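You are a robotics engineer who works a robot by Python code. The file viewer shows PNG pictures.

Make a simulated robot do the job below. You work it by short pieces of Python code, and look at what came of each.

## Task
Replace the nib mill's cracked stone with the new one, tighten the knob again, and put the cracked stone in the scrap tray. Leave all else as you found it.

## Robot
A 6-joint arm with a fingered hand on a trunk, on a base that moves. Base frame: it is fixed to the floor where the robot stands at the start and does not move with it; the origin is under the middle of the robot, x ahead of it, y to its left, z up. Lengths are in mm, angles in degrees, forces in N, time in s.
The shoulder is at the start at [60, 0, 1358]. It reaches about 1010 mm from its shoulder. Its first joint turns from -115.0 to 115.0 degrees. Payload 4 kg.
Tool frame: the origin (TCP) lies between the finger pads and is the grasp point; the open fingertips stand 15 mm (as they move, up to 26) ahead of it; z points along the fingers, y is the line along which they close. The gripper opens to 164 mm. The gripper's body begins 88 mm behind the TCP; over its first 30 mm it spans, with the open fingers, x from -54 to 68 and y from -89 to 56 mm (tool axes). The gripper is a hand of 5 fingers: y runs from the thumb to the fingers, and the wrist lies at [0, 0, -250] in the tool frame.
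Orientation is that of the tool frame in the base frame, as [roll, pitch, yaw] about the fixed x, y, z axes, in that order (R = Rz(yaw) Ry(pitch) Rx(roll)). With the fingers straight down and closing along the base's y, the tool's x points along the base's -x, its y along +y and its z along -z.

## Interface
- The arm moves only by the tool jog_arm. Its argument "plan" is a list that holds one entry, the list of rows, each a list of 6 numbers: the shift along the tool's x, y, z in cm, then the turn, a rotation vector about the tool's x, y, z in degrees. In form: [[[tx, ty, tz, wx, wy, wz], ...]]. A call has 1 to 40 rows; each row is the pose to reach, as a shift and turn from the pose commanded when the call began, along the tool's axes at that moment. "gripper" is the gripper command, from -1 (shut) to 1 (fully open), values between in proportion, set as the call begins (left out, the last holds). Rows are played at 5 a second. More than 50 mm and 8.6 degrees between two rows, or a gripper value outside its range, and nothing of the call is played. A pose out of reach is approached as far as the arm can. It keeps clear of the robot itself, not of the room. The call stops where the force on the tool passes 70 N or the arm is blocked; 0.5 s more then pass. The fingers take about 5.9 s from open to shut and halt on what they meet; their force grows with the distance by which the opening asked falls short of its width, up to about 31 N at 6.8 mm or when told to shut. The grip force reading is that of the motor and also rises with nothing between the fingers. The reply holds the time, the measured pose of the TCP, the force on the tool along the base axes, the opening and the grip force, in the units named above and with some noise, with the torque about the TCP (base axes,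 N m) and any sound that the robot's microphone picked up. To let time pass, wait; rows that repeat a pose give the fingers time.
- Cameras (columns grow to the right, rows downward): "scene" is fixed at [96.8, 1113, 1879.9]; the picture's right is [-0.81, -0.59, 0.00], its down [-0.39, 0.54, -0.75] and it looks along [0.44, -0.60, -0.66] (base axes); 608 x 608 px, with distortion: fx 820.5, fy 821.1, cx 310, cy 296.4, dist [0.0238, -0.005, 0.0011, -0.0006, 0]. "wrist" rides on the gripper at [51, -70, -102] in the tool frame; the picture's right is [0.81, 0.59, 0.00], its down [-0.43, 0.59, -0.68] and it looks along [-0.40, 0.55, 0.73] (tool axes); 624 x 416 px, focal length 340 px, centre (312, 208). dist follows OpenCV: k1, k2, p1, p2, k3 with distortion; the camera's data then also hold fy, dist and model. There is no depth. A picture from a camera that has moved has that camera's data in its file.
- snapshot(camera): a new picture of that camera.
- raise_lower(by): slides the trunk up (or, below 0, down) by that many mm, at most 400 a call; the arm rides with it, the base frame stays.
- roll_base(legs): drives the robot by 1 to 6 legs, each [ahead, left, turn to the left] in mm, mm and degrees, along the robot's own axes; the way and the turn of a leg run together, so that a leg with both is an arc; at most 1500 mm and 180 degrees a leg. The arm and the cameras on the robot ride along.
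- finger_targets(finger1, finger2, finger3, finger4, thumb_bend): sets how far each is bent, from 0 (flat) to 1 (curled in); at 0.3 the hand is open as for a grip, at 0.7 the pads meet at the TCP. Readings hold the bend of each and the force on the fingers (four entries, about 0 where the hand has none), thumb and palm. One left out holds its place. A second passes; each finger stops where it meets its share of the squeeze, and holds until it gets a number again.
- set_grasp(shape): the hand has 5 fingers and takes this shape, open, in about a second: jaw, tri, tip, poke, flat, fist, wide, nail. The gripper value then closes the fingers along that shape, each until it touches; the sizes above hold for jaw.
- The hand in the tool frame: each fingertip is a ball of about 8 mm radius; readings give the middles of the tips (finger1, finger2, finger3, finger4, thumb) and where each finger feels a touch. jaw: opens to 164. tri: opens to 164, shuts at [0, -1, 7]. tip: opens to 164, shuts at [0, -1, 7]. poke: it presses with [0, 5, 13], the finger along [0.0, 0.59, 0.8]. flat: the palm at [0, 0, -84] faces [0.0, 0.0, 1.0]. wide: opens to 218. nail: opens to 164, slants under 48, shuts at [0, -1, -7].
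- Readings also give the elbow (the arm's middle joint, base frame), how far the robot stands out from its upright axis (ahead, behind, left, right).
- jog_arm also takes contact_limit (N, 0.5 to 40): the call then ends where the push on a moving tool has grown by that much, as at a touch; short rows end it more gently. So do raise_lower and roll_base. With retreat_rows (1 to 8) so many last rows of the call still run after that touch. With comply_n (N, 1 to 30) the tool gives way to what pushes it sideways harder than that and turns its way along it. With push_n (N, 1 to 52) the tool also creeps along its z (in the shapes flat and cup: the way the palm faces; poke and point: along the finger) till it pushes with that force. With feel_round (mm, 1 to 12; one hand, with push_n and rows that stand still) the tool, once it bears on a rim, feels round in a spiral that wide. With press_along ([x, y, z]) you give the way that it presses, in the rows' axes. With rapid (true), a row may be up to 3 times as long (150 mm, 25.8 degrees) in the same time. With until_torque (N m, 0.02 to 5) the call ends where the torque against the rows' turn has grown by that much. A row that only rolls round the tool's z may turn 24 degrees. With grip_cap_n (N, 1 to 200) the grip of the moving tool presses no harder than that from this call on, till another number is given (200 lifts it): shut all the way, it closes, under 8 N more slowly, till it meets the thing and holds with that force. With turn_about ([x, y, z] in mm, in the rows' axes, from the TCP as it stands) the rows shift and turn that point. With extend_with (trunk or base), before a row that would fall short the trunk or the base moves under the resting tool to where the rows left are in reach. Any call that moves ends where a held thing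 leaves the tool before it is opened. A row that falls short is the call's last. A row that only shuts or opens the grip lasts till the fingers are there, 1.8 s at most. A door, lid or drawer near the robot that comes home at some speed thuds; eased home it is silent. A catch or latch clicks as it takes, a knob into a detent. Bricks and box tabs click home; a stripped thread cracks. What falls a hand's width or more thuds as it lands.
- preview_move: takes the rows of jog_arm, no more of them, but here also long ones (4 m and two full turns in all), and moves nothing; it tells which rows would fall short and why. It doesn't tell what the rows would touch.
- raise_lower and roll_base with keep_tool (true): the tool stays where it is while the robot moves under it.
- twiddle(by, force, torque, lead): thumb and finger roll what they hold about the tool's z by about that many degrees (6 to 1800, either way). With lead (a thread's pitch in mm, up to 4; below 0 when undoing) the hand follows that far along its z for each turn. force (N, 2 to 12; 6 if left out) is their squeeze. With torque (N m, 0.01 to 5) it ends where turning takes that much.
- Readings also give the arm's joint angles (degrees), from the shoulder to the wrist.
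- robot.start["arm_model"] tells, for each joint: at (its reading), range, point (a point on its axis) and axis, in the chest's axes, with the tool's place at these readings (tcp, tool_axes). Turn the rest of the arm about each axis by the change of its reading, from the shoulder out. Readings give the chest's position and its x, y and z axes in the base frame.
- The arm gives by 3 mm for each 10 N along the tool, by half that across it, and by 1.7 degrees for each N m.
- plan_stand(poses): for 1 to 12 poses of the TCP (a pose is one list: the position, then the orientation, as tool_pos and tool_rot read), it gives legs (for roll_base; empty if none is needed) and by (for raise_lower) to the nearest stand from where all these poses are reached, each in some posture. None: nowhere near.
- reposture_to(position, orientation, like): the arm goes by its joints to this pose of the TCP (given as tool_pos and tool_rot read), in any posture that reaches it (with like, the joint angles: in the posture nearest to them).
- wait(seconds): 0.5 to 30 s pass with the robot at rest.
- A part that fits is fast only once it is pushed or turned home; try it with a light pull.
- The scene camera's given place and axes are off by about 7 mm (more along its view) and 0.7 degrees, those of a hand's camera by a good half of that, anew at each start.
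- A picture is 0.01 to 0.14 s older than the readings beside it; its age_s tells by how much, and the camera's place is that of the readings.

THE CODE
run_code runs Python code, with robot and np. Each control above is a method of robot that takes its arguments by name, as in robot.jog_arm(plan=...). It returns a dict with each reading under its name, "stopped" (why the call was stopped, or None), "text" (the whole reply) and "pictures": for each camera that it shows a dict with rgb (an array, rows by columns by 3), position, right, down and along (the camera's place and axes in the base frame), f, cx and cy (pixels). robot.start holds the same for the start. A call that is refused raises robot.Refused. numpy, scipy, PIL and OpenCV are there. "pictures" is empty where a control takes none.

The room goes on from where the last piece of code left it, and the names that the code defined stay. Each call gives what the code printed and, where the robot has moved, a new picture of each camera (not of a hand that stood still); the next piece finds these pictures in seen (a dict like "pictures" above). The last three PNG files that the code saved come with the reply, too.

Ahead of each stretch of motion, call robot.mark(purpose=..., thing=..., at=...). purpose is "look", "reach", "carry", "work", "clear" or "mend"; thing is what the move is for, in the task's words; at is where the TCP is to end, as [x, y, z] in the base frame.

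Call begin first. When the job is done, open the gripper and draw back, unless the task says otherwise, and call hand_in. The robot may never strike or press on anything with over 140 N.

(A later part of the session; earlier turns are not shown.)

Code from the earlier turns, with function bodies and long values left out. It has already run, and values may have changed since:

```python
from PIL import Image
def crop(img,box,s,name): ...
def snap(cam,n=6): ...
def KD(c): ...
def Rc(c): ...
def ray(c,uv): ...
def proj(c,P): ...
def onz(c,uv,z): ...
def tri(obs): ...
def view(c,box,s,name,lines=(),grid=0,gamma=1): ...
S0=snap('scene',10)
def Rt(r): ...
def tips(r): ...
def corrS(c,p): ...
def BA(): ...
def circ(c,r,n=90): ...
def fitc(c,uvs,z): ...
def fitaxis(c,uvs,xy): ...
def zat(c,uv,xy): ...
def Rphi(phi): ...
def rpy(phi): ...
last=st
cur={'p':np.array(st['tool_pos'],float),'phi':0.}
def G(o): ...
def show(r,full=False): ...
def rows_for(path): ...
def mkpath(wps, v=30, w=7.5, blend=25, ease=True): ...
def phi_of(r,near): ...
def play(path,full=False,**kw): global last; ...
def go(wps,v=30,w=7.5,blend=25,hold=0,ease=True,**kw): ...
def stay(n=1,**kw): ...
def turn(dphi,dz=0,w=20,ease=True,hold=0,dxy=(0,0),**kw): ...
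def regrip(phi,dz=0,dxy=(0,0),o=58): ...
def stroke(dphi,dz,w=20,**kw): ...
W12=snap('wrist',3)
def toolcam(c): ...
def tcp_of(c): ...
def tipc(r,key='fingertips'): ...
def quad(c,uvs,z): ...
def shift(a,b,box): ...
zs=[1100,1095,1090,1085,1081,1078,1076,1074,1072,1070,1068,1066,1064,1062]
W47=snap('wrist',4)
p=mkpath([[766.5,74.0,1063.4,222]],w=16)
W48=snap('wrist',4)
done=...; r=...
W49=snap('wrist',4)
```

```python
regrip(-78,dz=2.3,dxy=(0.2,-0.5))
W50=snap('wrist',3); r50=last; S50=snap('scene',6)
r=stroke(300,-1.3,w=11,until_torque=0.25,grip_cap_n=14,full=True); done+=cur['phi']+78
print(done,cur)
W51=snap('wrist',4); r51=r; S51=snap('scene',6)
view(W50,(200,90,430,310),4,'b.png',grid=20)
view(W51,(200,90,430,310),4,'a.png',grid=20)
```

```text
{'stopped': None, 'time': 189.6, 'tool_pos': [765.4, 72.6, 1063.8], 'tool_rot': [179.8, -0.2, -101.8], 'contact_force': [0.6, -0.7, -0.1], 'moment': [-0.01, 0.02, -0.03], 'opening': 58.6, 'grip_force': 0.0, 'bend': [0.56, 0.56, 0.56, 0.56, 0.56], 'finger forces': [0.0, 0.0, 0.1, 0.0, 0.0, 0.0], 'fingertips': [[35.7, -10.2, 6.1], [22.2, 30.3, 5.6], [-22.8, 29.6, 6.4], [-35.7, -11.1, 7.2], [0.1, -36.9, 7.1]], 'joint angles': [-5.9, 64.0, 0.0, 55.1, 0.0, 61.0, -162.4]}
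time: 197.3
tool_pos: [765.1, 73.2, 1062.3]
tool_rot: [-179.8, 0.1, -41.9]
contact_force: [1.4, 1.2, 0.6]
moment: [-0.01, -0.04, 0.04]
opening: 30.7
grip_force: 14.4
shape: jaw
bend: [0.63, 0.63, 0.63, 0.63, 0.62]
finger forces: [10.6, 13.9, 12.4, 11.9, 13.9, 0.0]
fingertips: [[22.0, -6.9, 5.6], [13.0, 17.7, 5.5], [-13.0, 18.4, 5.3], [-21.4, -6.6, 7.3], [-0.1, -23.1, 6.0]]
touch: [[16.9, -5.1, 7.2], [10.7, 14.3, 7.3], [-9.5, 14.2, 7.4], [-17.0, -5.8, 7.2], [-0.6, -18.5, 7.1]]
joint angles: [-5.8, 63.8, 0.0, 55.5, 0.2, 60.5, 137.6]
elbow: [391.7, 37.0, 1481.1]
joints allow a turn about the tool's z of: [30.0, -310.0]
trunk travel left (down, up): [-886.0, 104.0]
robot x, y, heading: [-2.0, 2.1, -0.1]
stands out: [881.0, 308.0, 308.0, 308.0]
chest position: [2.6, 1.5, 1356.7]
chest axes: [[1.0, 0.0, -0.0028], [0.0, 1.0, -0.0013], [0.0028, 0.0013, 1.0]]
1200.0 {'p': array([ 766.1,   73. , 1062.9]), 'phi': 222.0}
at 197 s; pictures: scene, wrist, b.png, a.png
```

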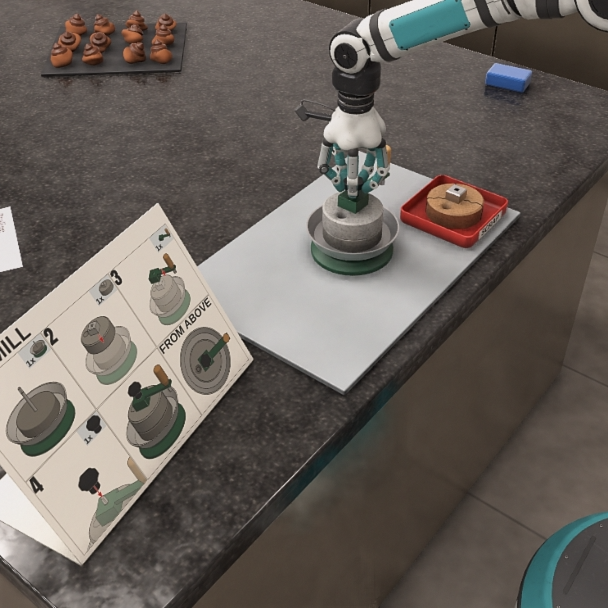

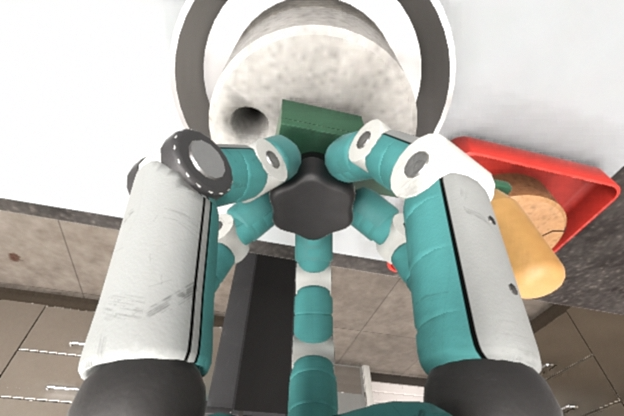

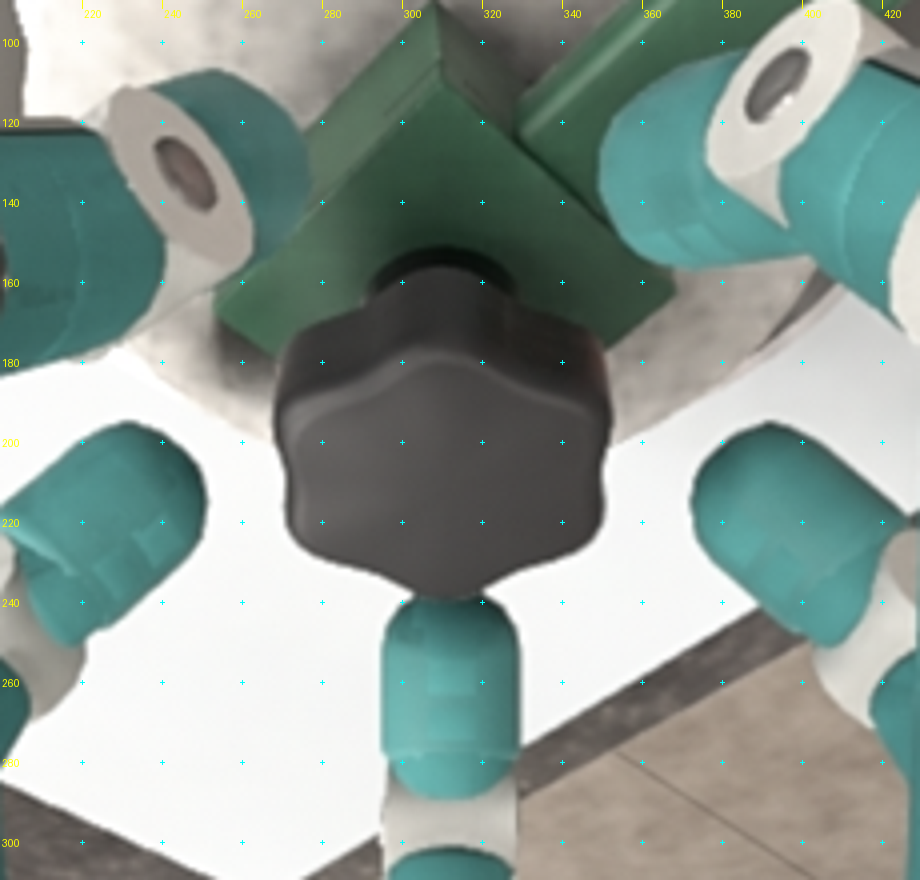

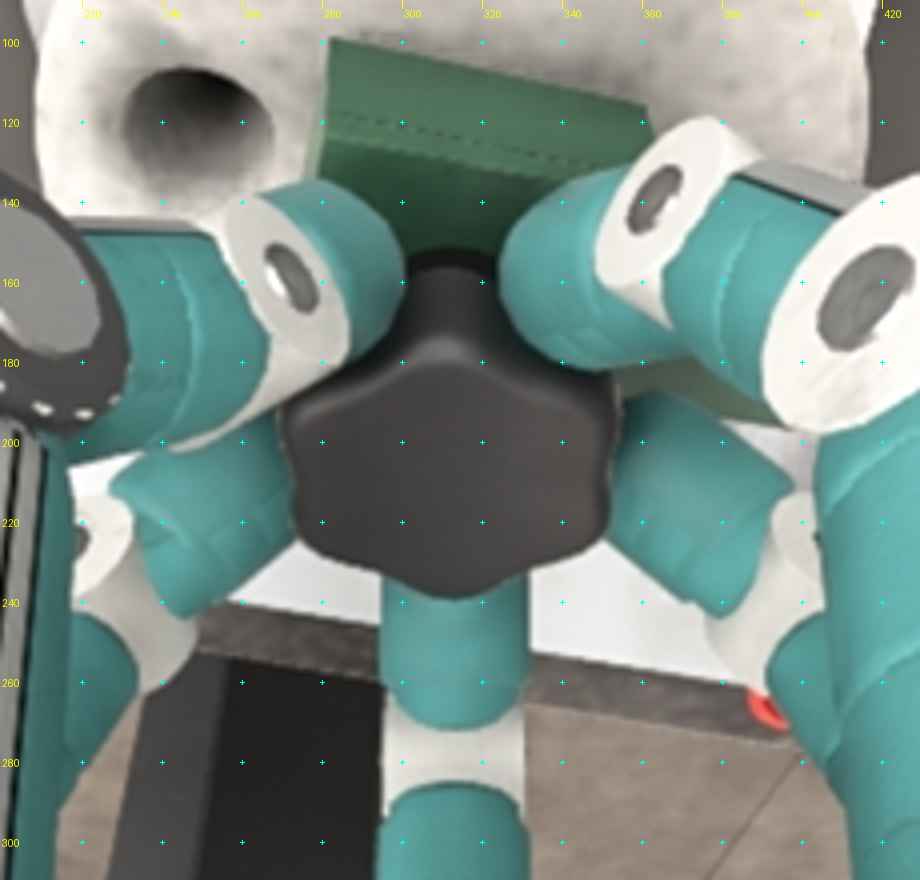

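```python
regrip(-78,dz=0.3,dxy=(0.1,0.1))
W52=snap('wrist',3); r52=last; S52=snap('scene',6)
r=stroke(280,-1.0,w=7.8,until_torque=0.18,grip_cap_n=14,full=True); done+=cur['phi']+78
print(done,cur)
W53=snap('wrist',4); r53=r; S53=snap('scene',6)
view(W52,(200,90,430,310),4,'b.png',grid=20)
view(W53,(200,90,430,310),4,'a.png',grid=20)
view(S53,(295,135,415,285),7,'c.png',grid=10)
```

```text
{'stopped': None, 'time': 202.0, 'tool_pos': [765.6, 72.7, 1062.8], 'tool_rot': [179.9, 0.0, -101.6], 'contact_force': [0.4, 1.8, 0.1], 'moment': [-0.02, 0.02, 0.02], 'opening': 58.4, 'grip_force': 0.1, 'bend': [0.56, 0.56, 0.56, 0.56, 0.56], 'finger forces': [0.1, 0.1, 0.0, 0.0, 0.1, 0.0], 'fingertips': [[35.1, -12.7, 7.3], [22.4, 29.5, 5.9], [-22.0, 30.5, 5.6], [-34.9, -12.1, 7.1], [0.0, -37.3, 6.6]], 'joint angles': [-5.8, 64.1, 0.0, 54.9, 0.1, 61.0, -162.5]}
time: 212.0
tool_pos: [764.7, 74.2, 1061.9]
tool_rot: [-179.8, 0.3, -22.0]
contact_force: [-1.5, -1.5, 0.3]
moment: [-0.02, 0.0, 0.16]
opening: 31.2
grip_force: 14.6
shape: jaw
bend: [0.63, 0.63, 0.63, 0.63, 0.62]
finger forces: [13.5, 11.8, 12.7, 13.4, 12.8, 0.0]
fingertips: [[20.5, -7.5, 6.2], [14.3, 18.1, 5.9], [-13.1, 19.2, 6.2], [-20.5, -7.5, 6.8], [0.9, -22.5, 5.9]]
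touch: [[17.0, -5.4, 6.8], [11.5, 13.9, 6.0], [-10.4, 14.3, 6.9], [-17.2, -5.0, 6.7], [0.0, -17.6, 6.6]]
joint angles: [-5.9, 64.2, 0.0, 55.0, 0.3, 60.8, 117.8]
elbow: [390.7, 34.4, 1477.4]
joints allow a turn about the tool's z of: [50.0, -290.0]
trunk travel left (down, up): [-886.0, 104.0]
robot x, y, heading: [-2.0, 2.1, -0.1]
stands out: [866.0, 308.0, 308.0, 308.0]
chest position: [1.9, 1.0, 1356.7]
chest axes: [[1.0, -0.0001, -0.0023], [0.0001, 1.0, -0.0009], [0.0023, 0.0009, 1.0]]
1480.0 {'p': array([ 766.2,   73.1, 1062.2]), 'phi': 202.0}
at 212 s; pictures: scene, wrist, b.png, a.png, c.png
```

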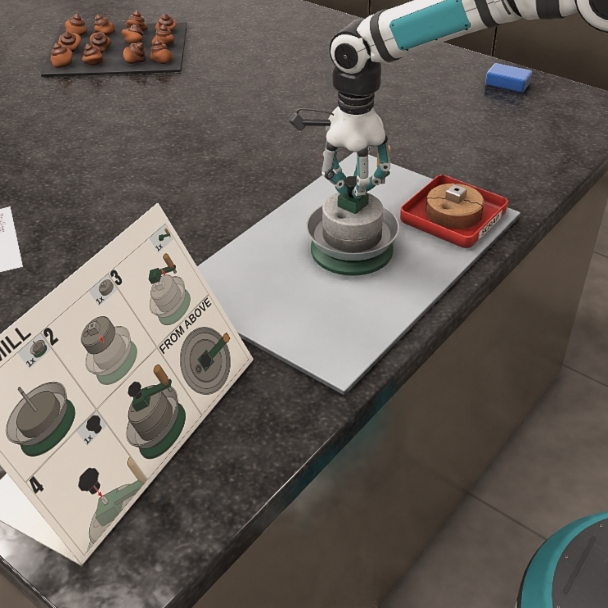

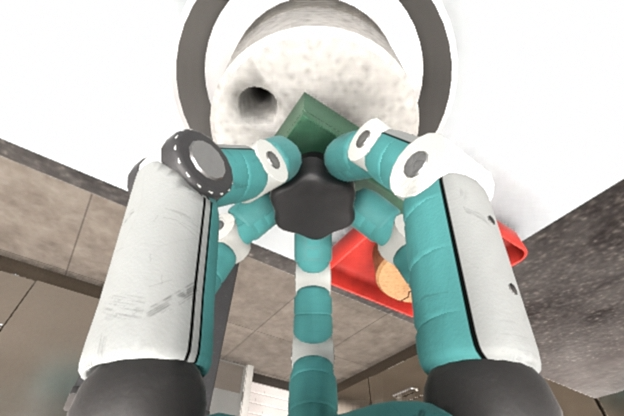

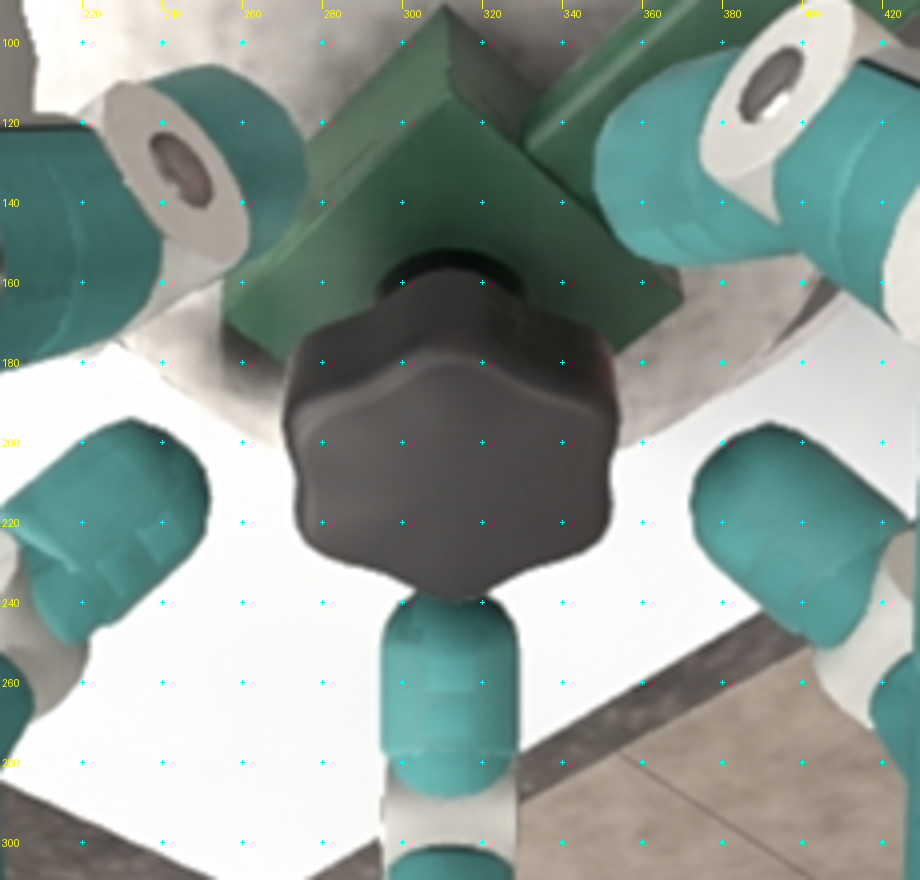

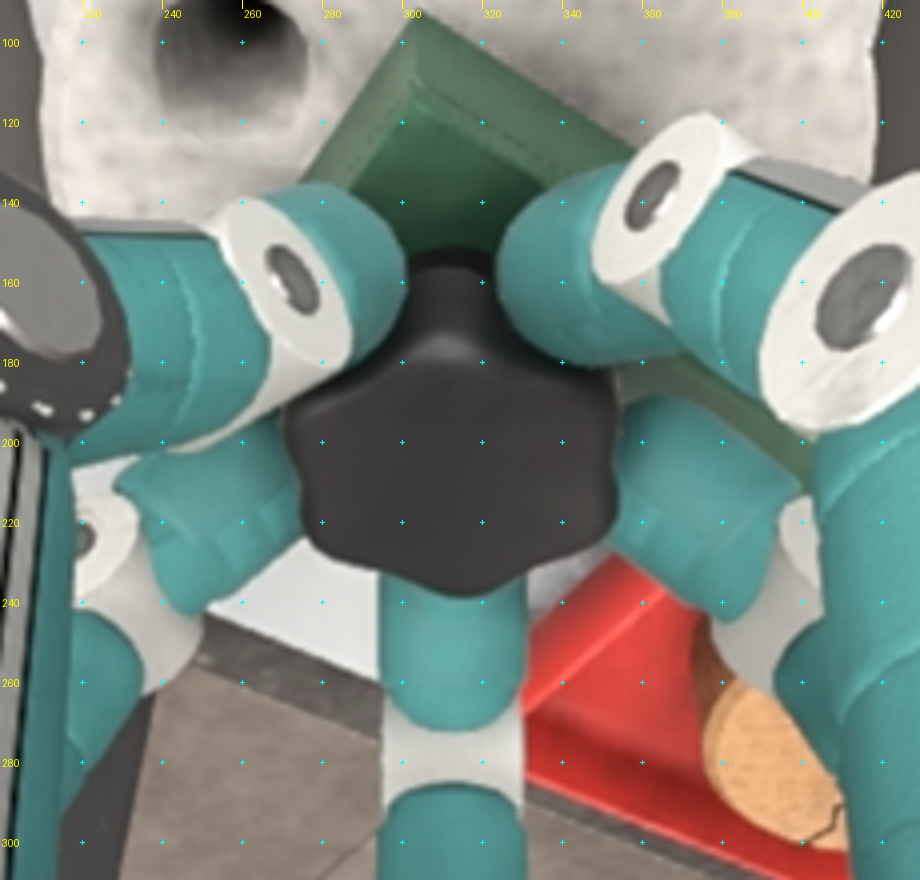

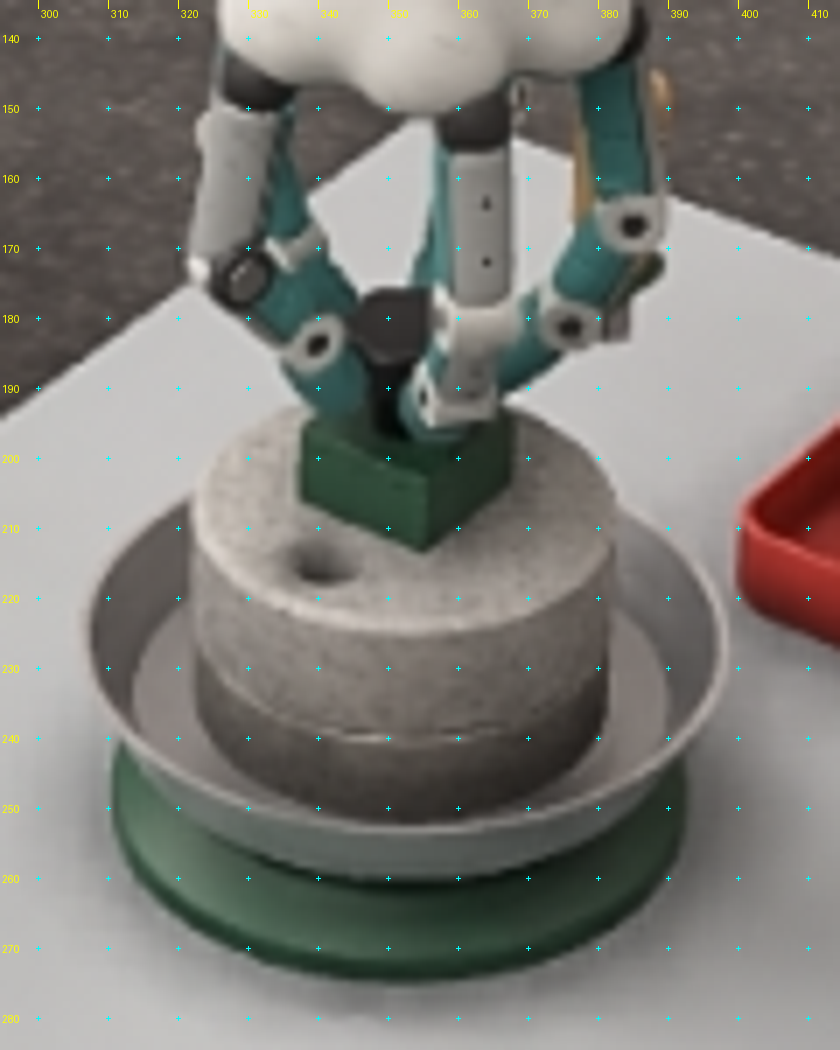

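```python
ph0=cur['phi']; p0=cur['p'].copy()
r=turn(18,w=1.5,ease=False,until_torque=0.18,full=True)
print(cur['phi']-ph0)
W54=snap('wrist',4); r54=r; S54=snap('scene',6)
view(W54,(200,90,430,310),4,'a.png',grid=20)
view(S54,(295,135,415,285),7,'c.png',grid=10)
print(shift(S53,S54,(333,209,347,221)),shift(S0,S54,(300,245,375,280)))
```

```text
time: 215.9
tool_pos: [765.0, 74.1, 1061.7]
tool_rot: [179.8, 0.2, -39.7]
contact_force: [-4.2, 0.1, 1.4]
moment: [0.02, 0.01, 0.3]
opening: 31.2
grip_force: 14.4
shape: jaw
bend: [0.63, 0.63, 0.63, 0.63, 0.62]
finger forces: [13.0, 11.1, 13.1, 14.1, 13.2, 0.0]
fingertips: [[20.5, -7.5, 6.2], [14.3, 18.1, 5.9], [-13.1, 19.2, 6.2], [-20.5, -7.5, 6.8], [0.9, -22.5, 5.9]]
touch: [[16.7, -6.3, 7.0], [11.2, 14.3, 6.6], [-9.6, 16.1, 6.0], [-17.0, -5.3, 7.2], [0.1, -16.6, 6.9]]
joint angles: [-5.9, 64.6, 0.0, 54.2, 0.1, 61.3, 135.5]
elbow: [391.0, 35.5, 1475.6]
joints allow a turn about the tool's z of: [30.0, -300.0]
trunk travel left (down, up): [-886.0, 104.0]
robot x, y, heading: [-2.0, 2.1, -0.1]
stands out: [881.0, 308.0, 308.0, 308.0]
chest position: [2.0, 2.1, 1357.4]
chest axes: [[1.0, 0.0001, -0.0018], [-0.0001, 1.0, -0.0012], [0.0018, 0.0012, 1.0]]
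18.0
[-0.18 -0.23] [0.13 0.08]
at 216 s; pictures: scene, wrist, a.png, c.png
```

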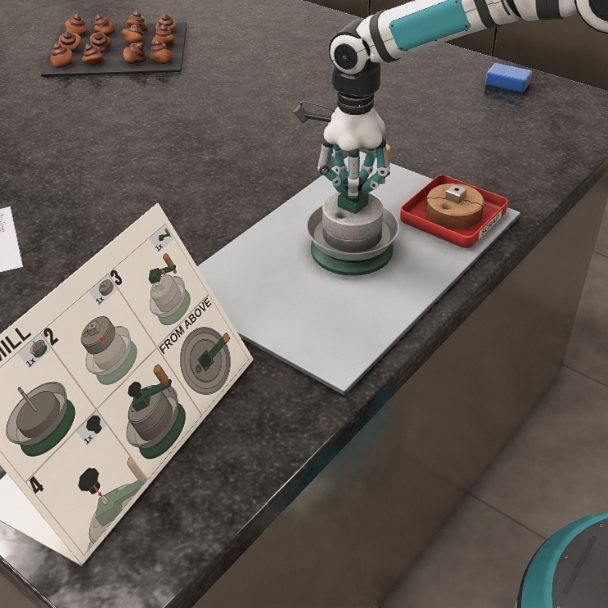

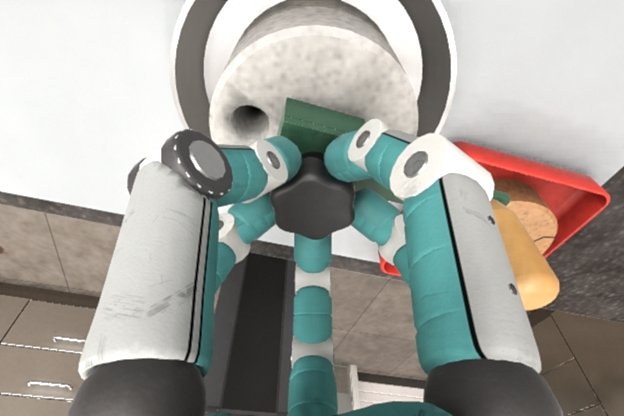

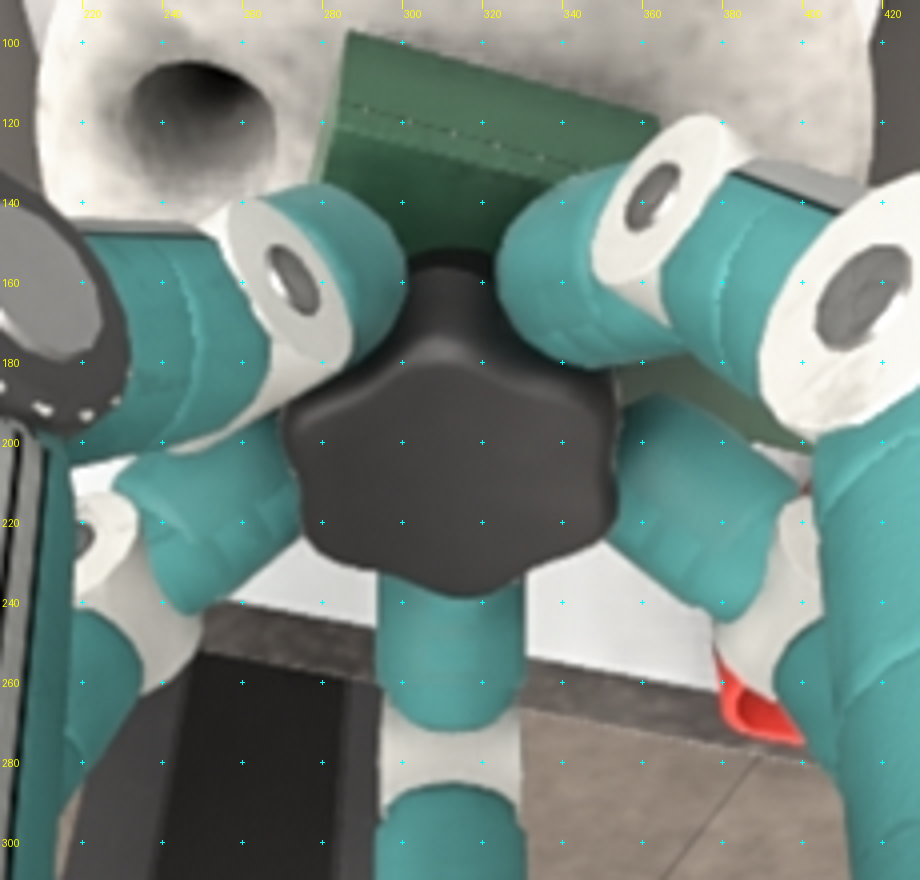

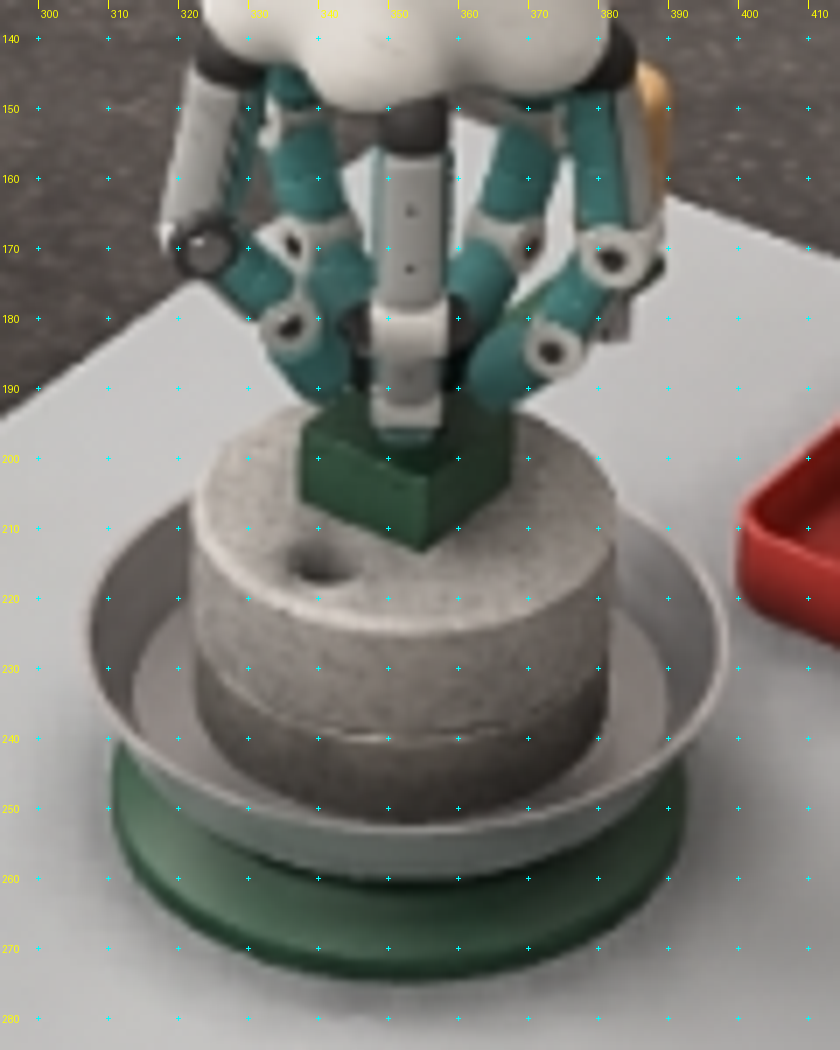

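```python
ph0=cur['phi']
r=turn(21,w=1.5,ease=False,until_torque=0.18,full=True)
print(cur['phi']-ph0)
W55=snap('wrist',4); r55=r; S55=snap('scene',6)
view(W55,(200,90,430,310),4,'a.png',grid=20)
view(S55,(295,135,415,285),7,'c.png',grid=10)
print(shift(S54,S55,(333,209,347,221)),shift(S0,S55,(300,245,375,280)))
```

```text
time: 219.8
tool_pos: [764.8, 74.1, 1061.9]
tool_rot: [179.8, 0.0, -52.4]
contact_force: [-0.3, 1.3, -0.8]
moment: [-0.01, 0.0, 0.4]
opening: 30.6
grip_force: 14.0
shape: jaw
bend: [0.63, 0.63, 0.63, 0.63, 0.62]
finger forces: [13.4, 10.7, 11.9, 13.4, 13.8, 0.1]
fingertips: [[22.1, -6.9, 5.9], [14.3, 18.1, 5.9], [-13.2, 17.5, 5.9], [-20.5, -7.5, 6.8], [0.9, -22.5, 5.9]]
touch: [[16.8, -5.9, 7.2], [11.2, 14.4, 6.0], [-9.8, 14.0, 7.1], [-16.2, -4.7, 7.1], [0.2, -17.1, 6.0]]
joint angles: [-5.9, 64.2, 0.0, 54.9, 0.0, 60.9, 148.4]
elbow: [393.7, 34.2, 1478.1]
joints allow a turn about the tool's z of: [20.0, -320.0]
trunk travel left (down, up): [-886.0, 104.0]
robot x, y, heading: [-2.0, 2.1, -0.1]
stands out: [883.0, 308.0, 308.0, 308.0]
chest position: [3.7, 1.0, 1358.9]
chest axes: [[1.0, -0.0001, -0.0024], [0.0001, 1.0, -0.0012], [0.0024, 0.0012, 1.0]]
stopped in row 10: the torque grew by the amount asked; the commanded pose is now the measured one
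12.399999999999977
[ 0.02 -0.06] [0.13 0.06]
at 220 s; pictures: scene, wrist, a.png, c.png
```

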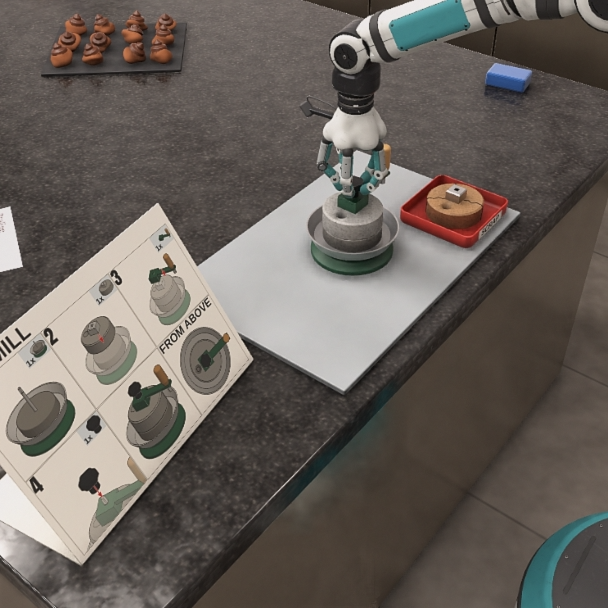

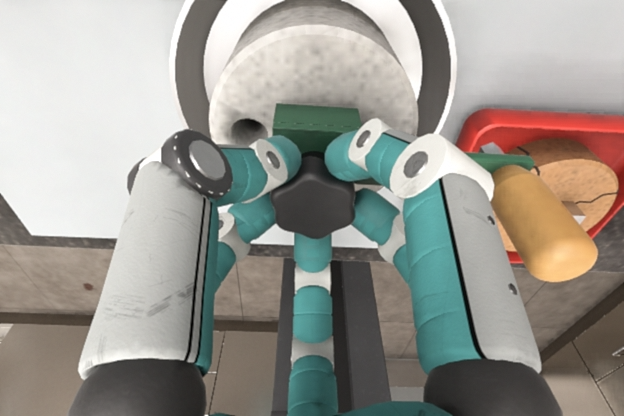

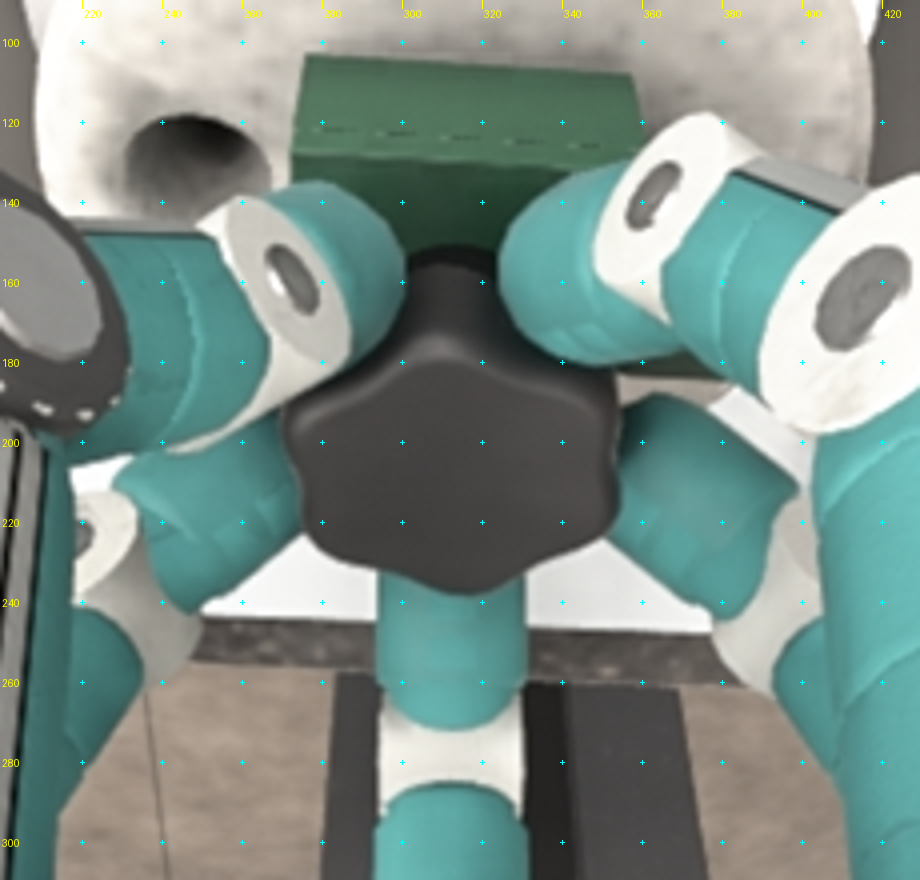

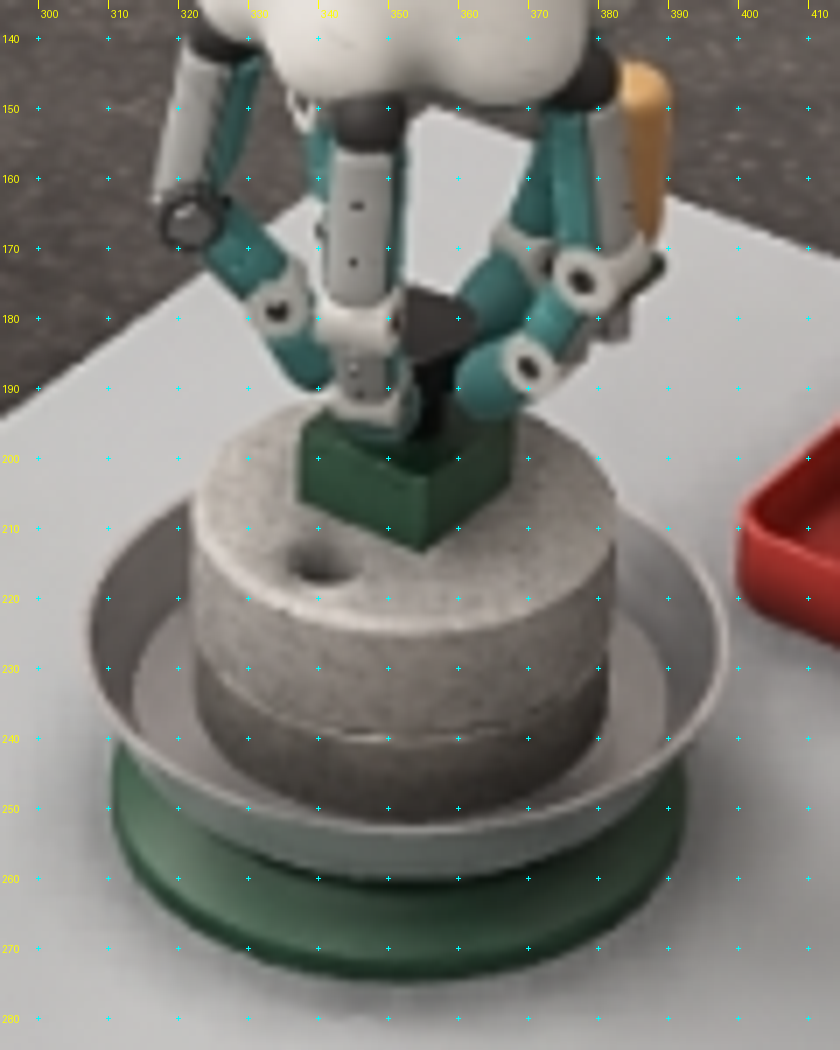

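```python
robot.mark(purpose='clear',thing='knob',at=[560,20,1160])
r=stay(1,gripper=G(58))
W56=snap('wrist',3)
ph=cur['phi']
r=go([[cur['p'][0],cur['p'][1],1160,ph],[560,20,1160,ph]],v=26,blend=45,gripper=1,hold=2,full=True)
W57=snap('wrist',4); S57=snap('scene',10)
view(W56,(200,90,430,310),4,'a.png',grid=20)
view(S57,(295,135,415,285),8,'c.png',grid=10)
d=np.abs(S57['rgb'].astype(int)-S0['rgb'].astype(int)).clip(0,85)*3
Image.fromarray(np.hstack([S57['rgb'],d.astype(np.uint8)])).save('b.png')
print(shift(S0,S57,(340,171,366,190)),shift(S0,S57,(372,140,393,176)),shift(S0,S57,(300,245,375,280)))
```

```text
{'stopped': None, 'time': 221.2, 'tool_pos': [764.5, 74.1, 1061.7], 'tool_rot': [179.8, 0.0, -53.3], 'contact_force': [0.4, -0.1, 0.3], 'moment': [-0.01, 0.01, 0.05], 'opening': 57.3, 'grip_force': 0.0, 'bend': [0.56, 0.56, 0.56, 0.56, 0.56], 'finger forces': [0.0, 0.0, 0.1, 0.0, 0.0, 0.0], 'fingertips': [[35.1, -11.4, 5.6], [21.5, 29.6, 6.8], [-21.0, 30.7, 6.1], [-34.8, -11.5, 5.8], [-0.4, -37.0, 7.3]], 'joint angles': [-5.9, 64.2, 0.0, 54.9, 0.0, 60.9, 149.1]}
time: 224.3
tool_pos: [559.5, 22.8, 1160.1]
tool_rot: [179.9, 0.0, -53.3]
contact_force: [1.3, -0.4, 0.5]
mean force: [-0.24, -0.27, 0.52]
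moment: [0.04, -0.01, 0.01]
opening: 163.9
grip_force: 0.0
shape: jaw
bend: [0.3, 0.3, 0.3, 0.3, 0.3]
finger forces: [0.0, 0.1, 0.1, 0.0, 0.0, 0.1]
fingertips: [[85.7, -27.6, 6.8], [53.0, 73.8, 6.4], [-52.9, 72.4, 7.3], [-85.1, -27.7, 7.4], [-0.2, -88.9, 7.1]]
joint angles: [-2.5, 24.2, 0.0, 109.8, 0.0, 46.0, 145.7]
elbow: [241.3, 7.6, 1661.6]
joints allow a turn about the tool's z of: [20.0, -310.0]
trunk travel left (down, up): [-886.0, 104.0]
robot x, y, heading: [-2.0, 2.1, -0.1]
stands out: [677.0, 308.0, 308.0, 308.0]
chest position: [1.5, 1.3, 1357.8]
chest axes: [[1.0, 0.0, -0.0015], [0.0, 1.0, -0.001], [0.0015, 0.001, 1.0]]
[0.13 0.14] [0.33 0.03] [0.15 0.07]
at 224 s; pictures: scene, wrist, a.png, c.png, b.png
```

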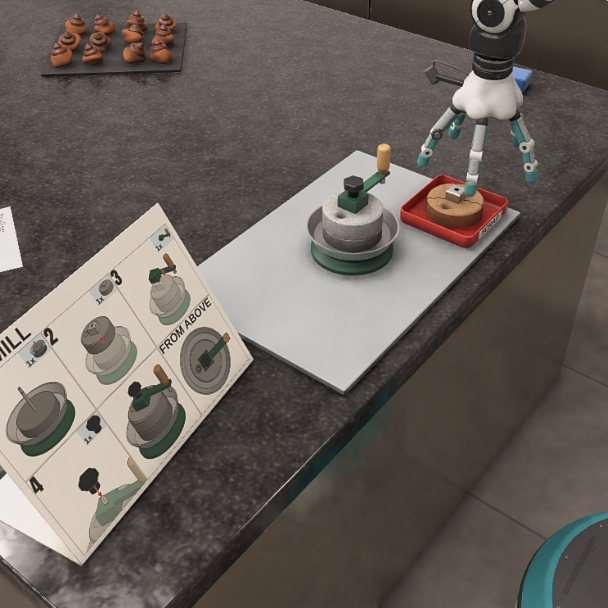

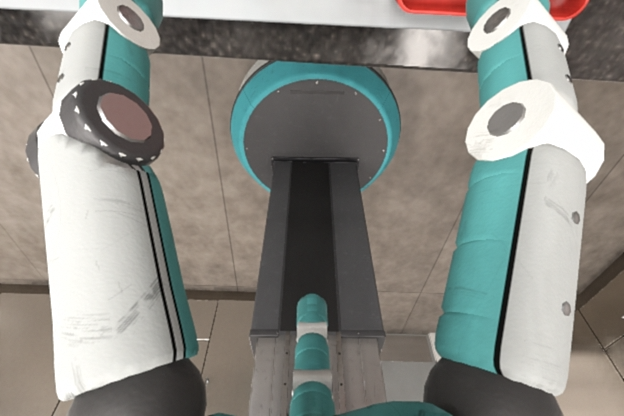

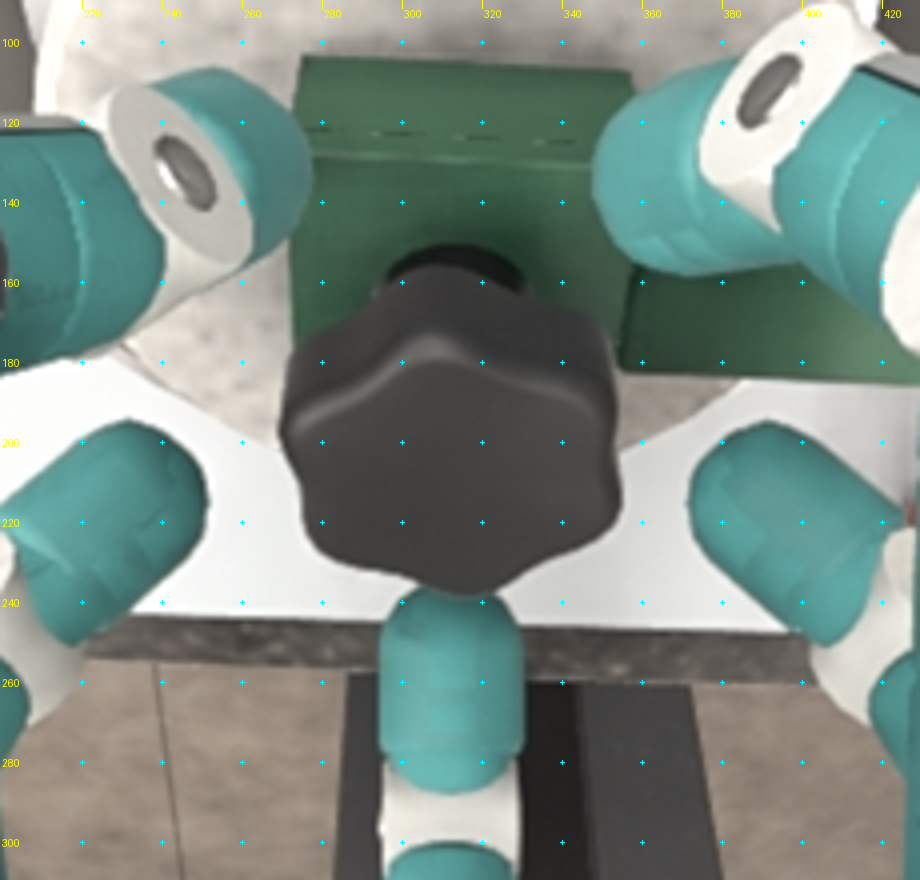

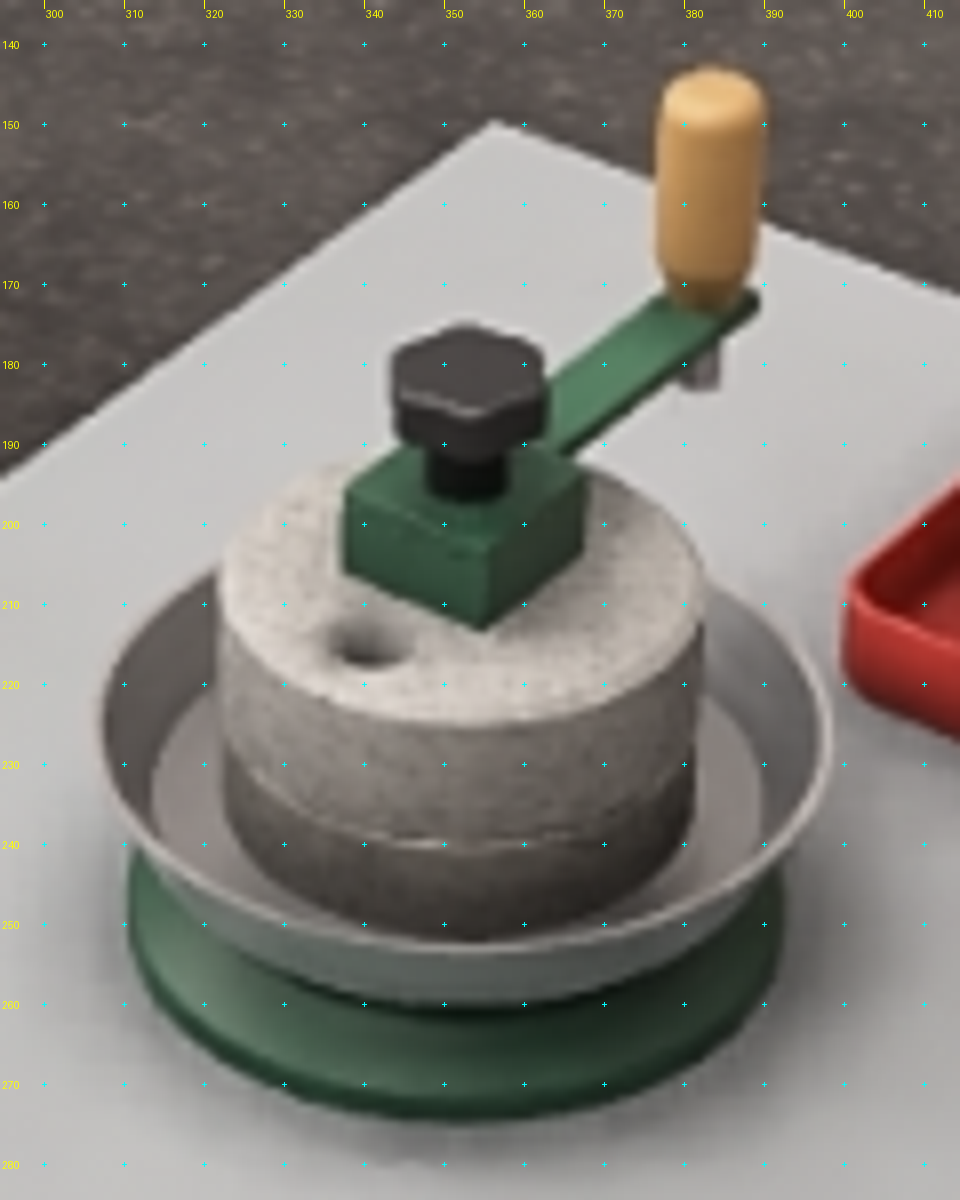

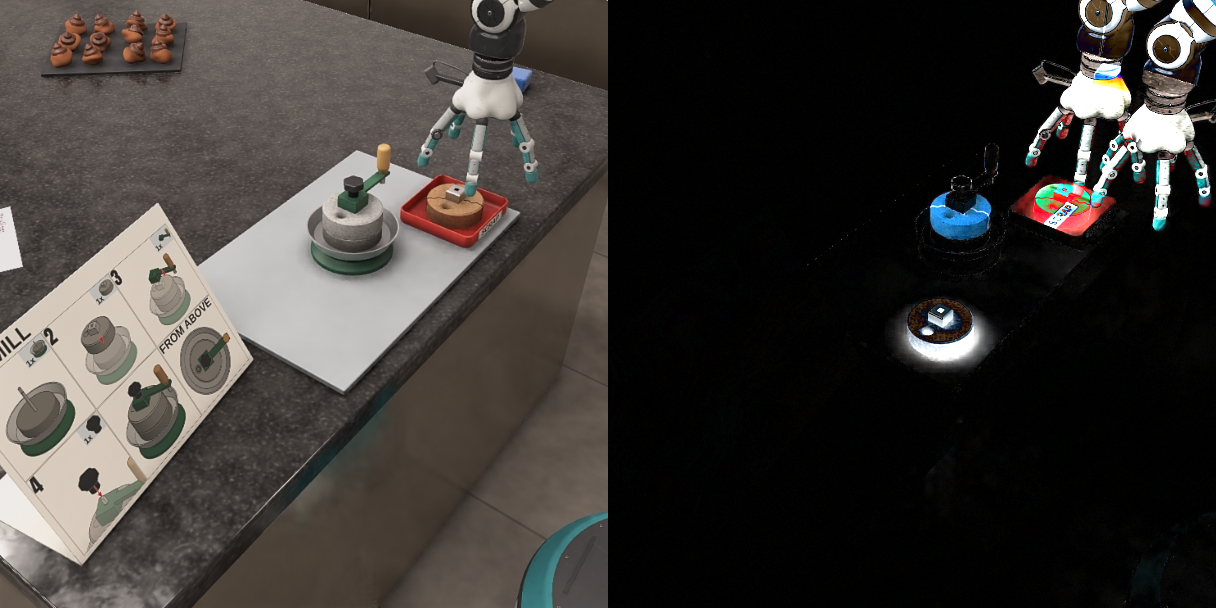

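Request:
hand_in()

```text
Handed in.
```

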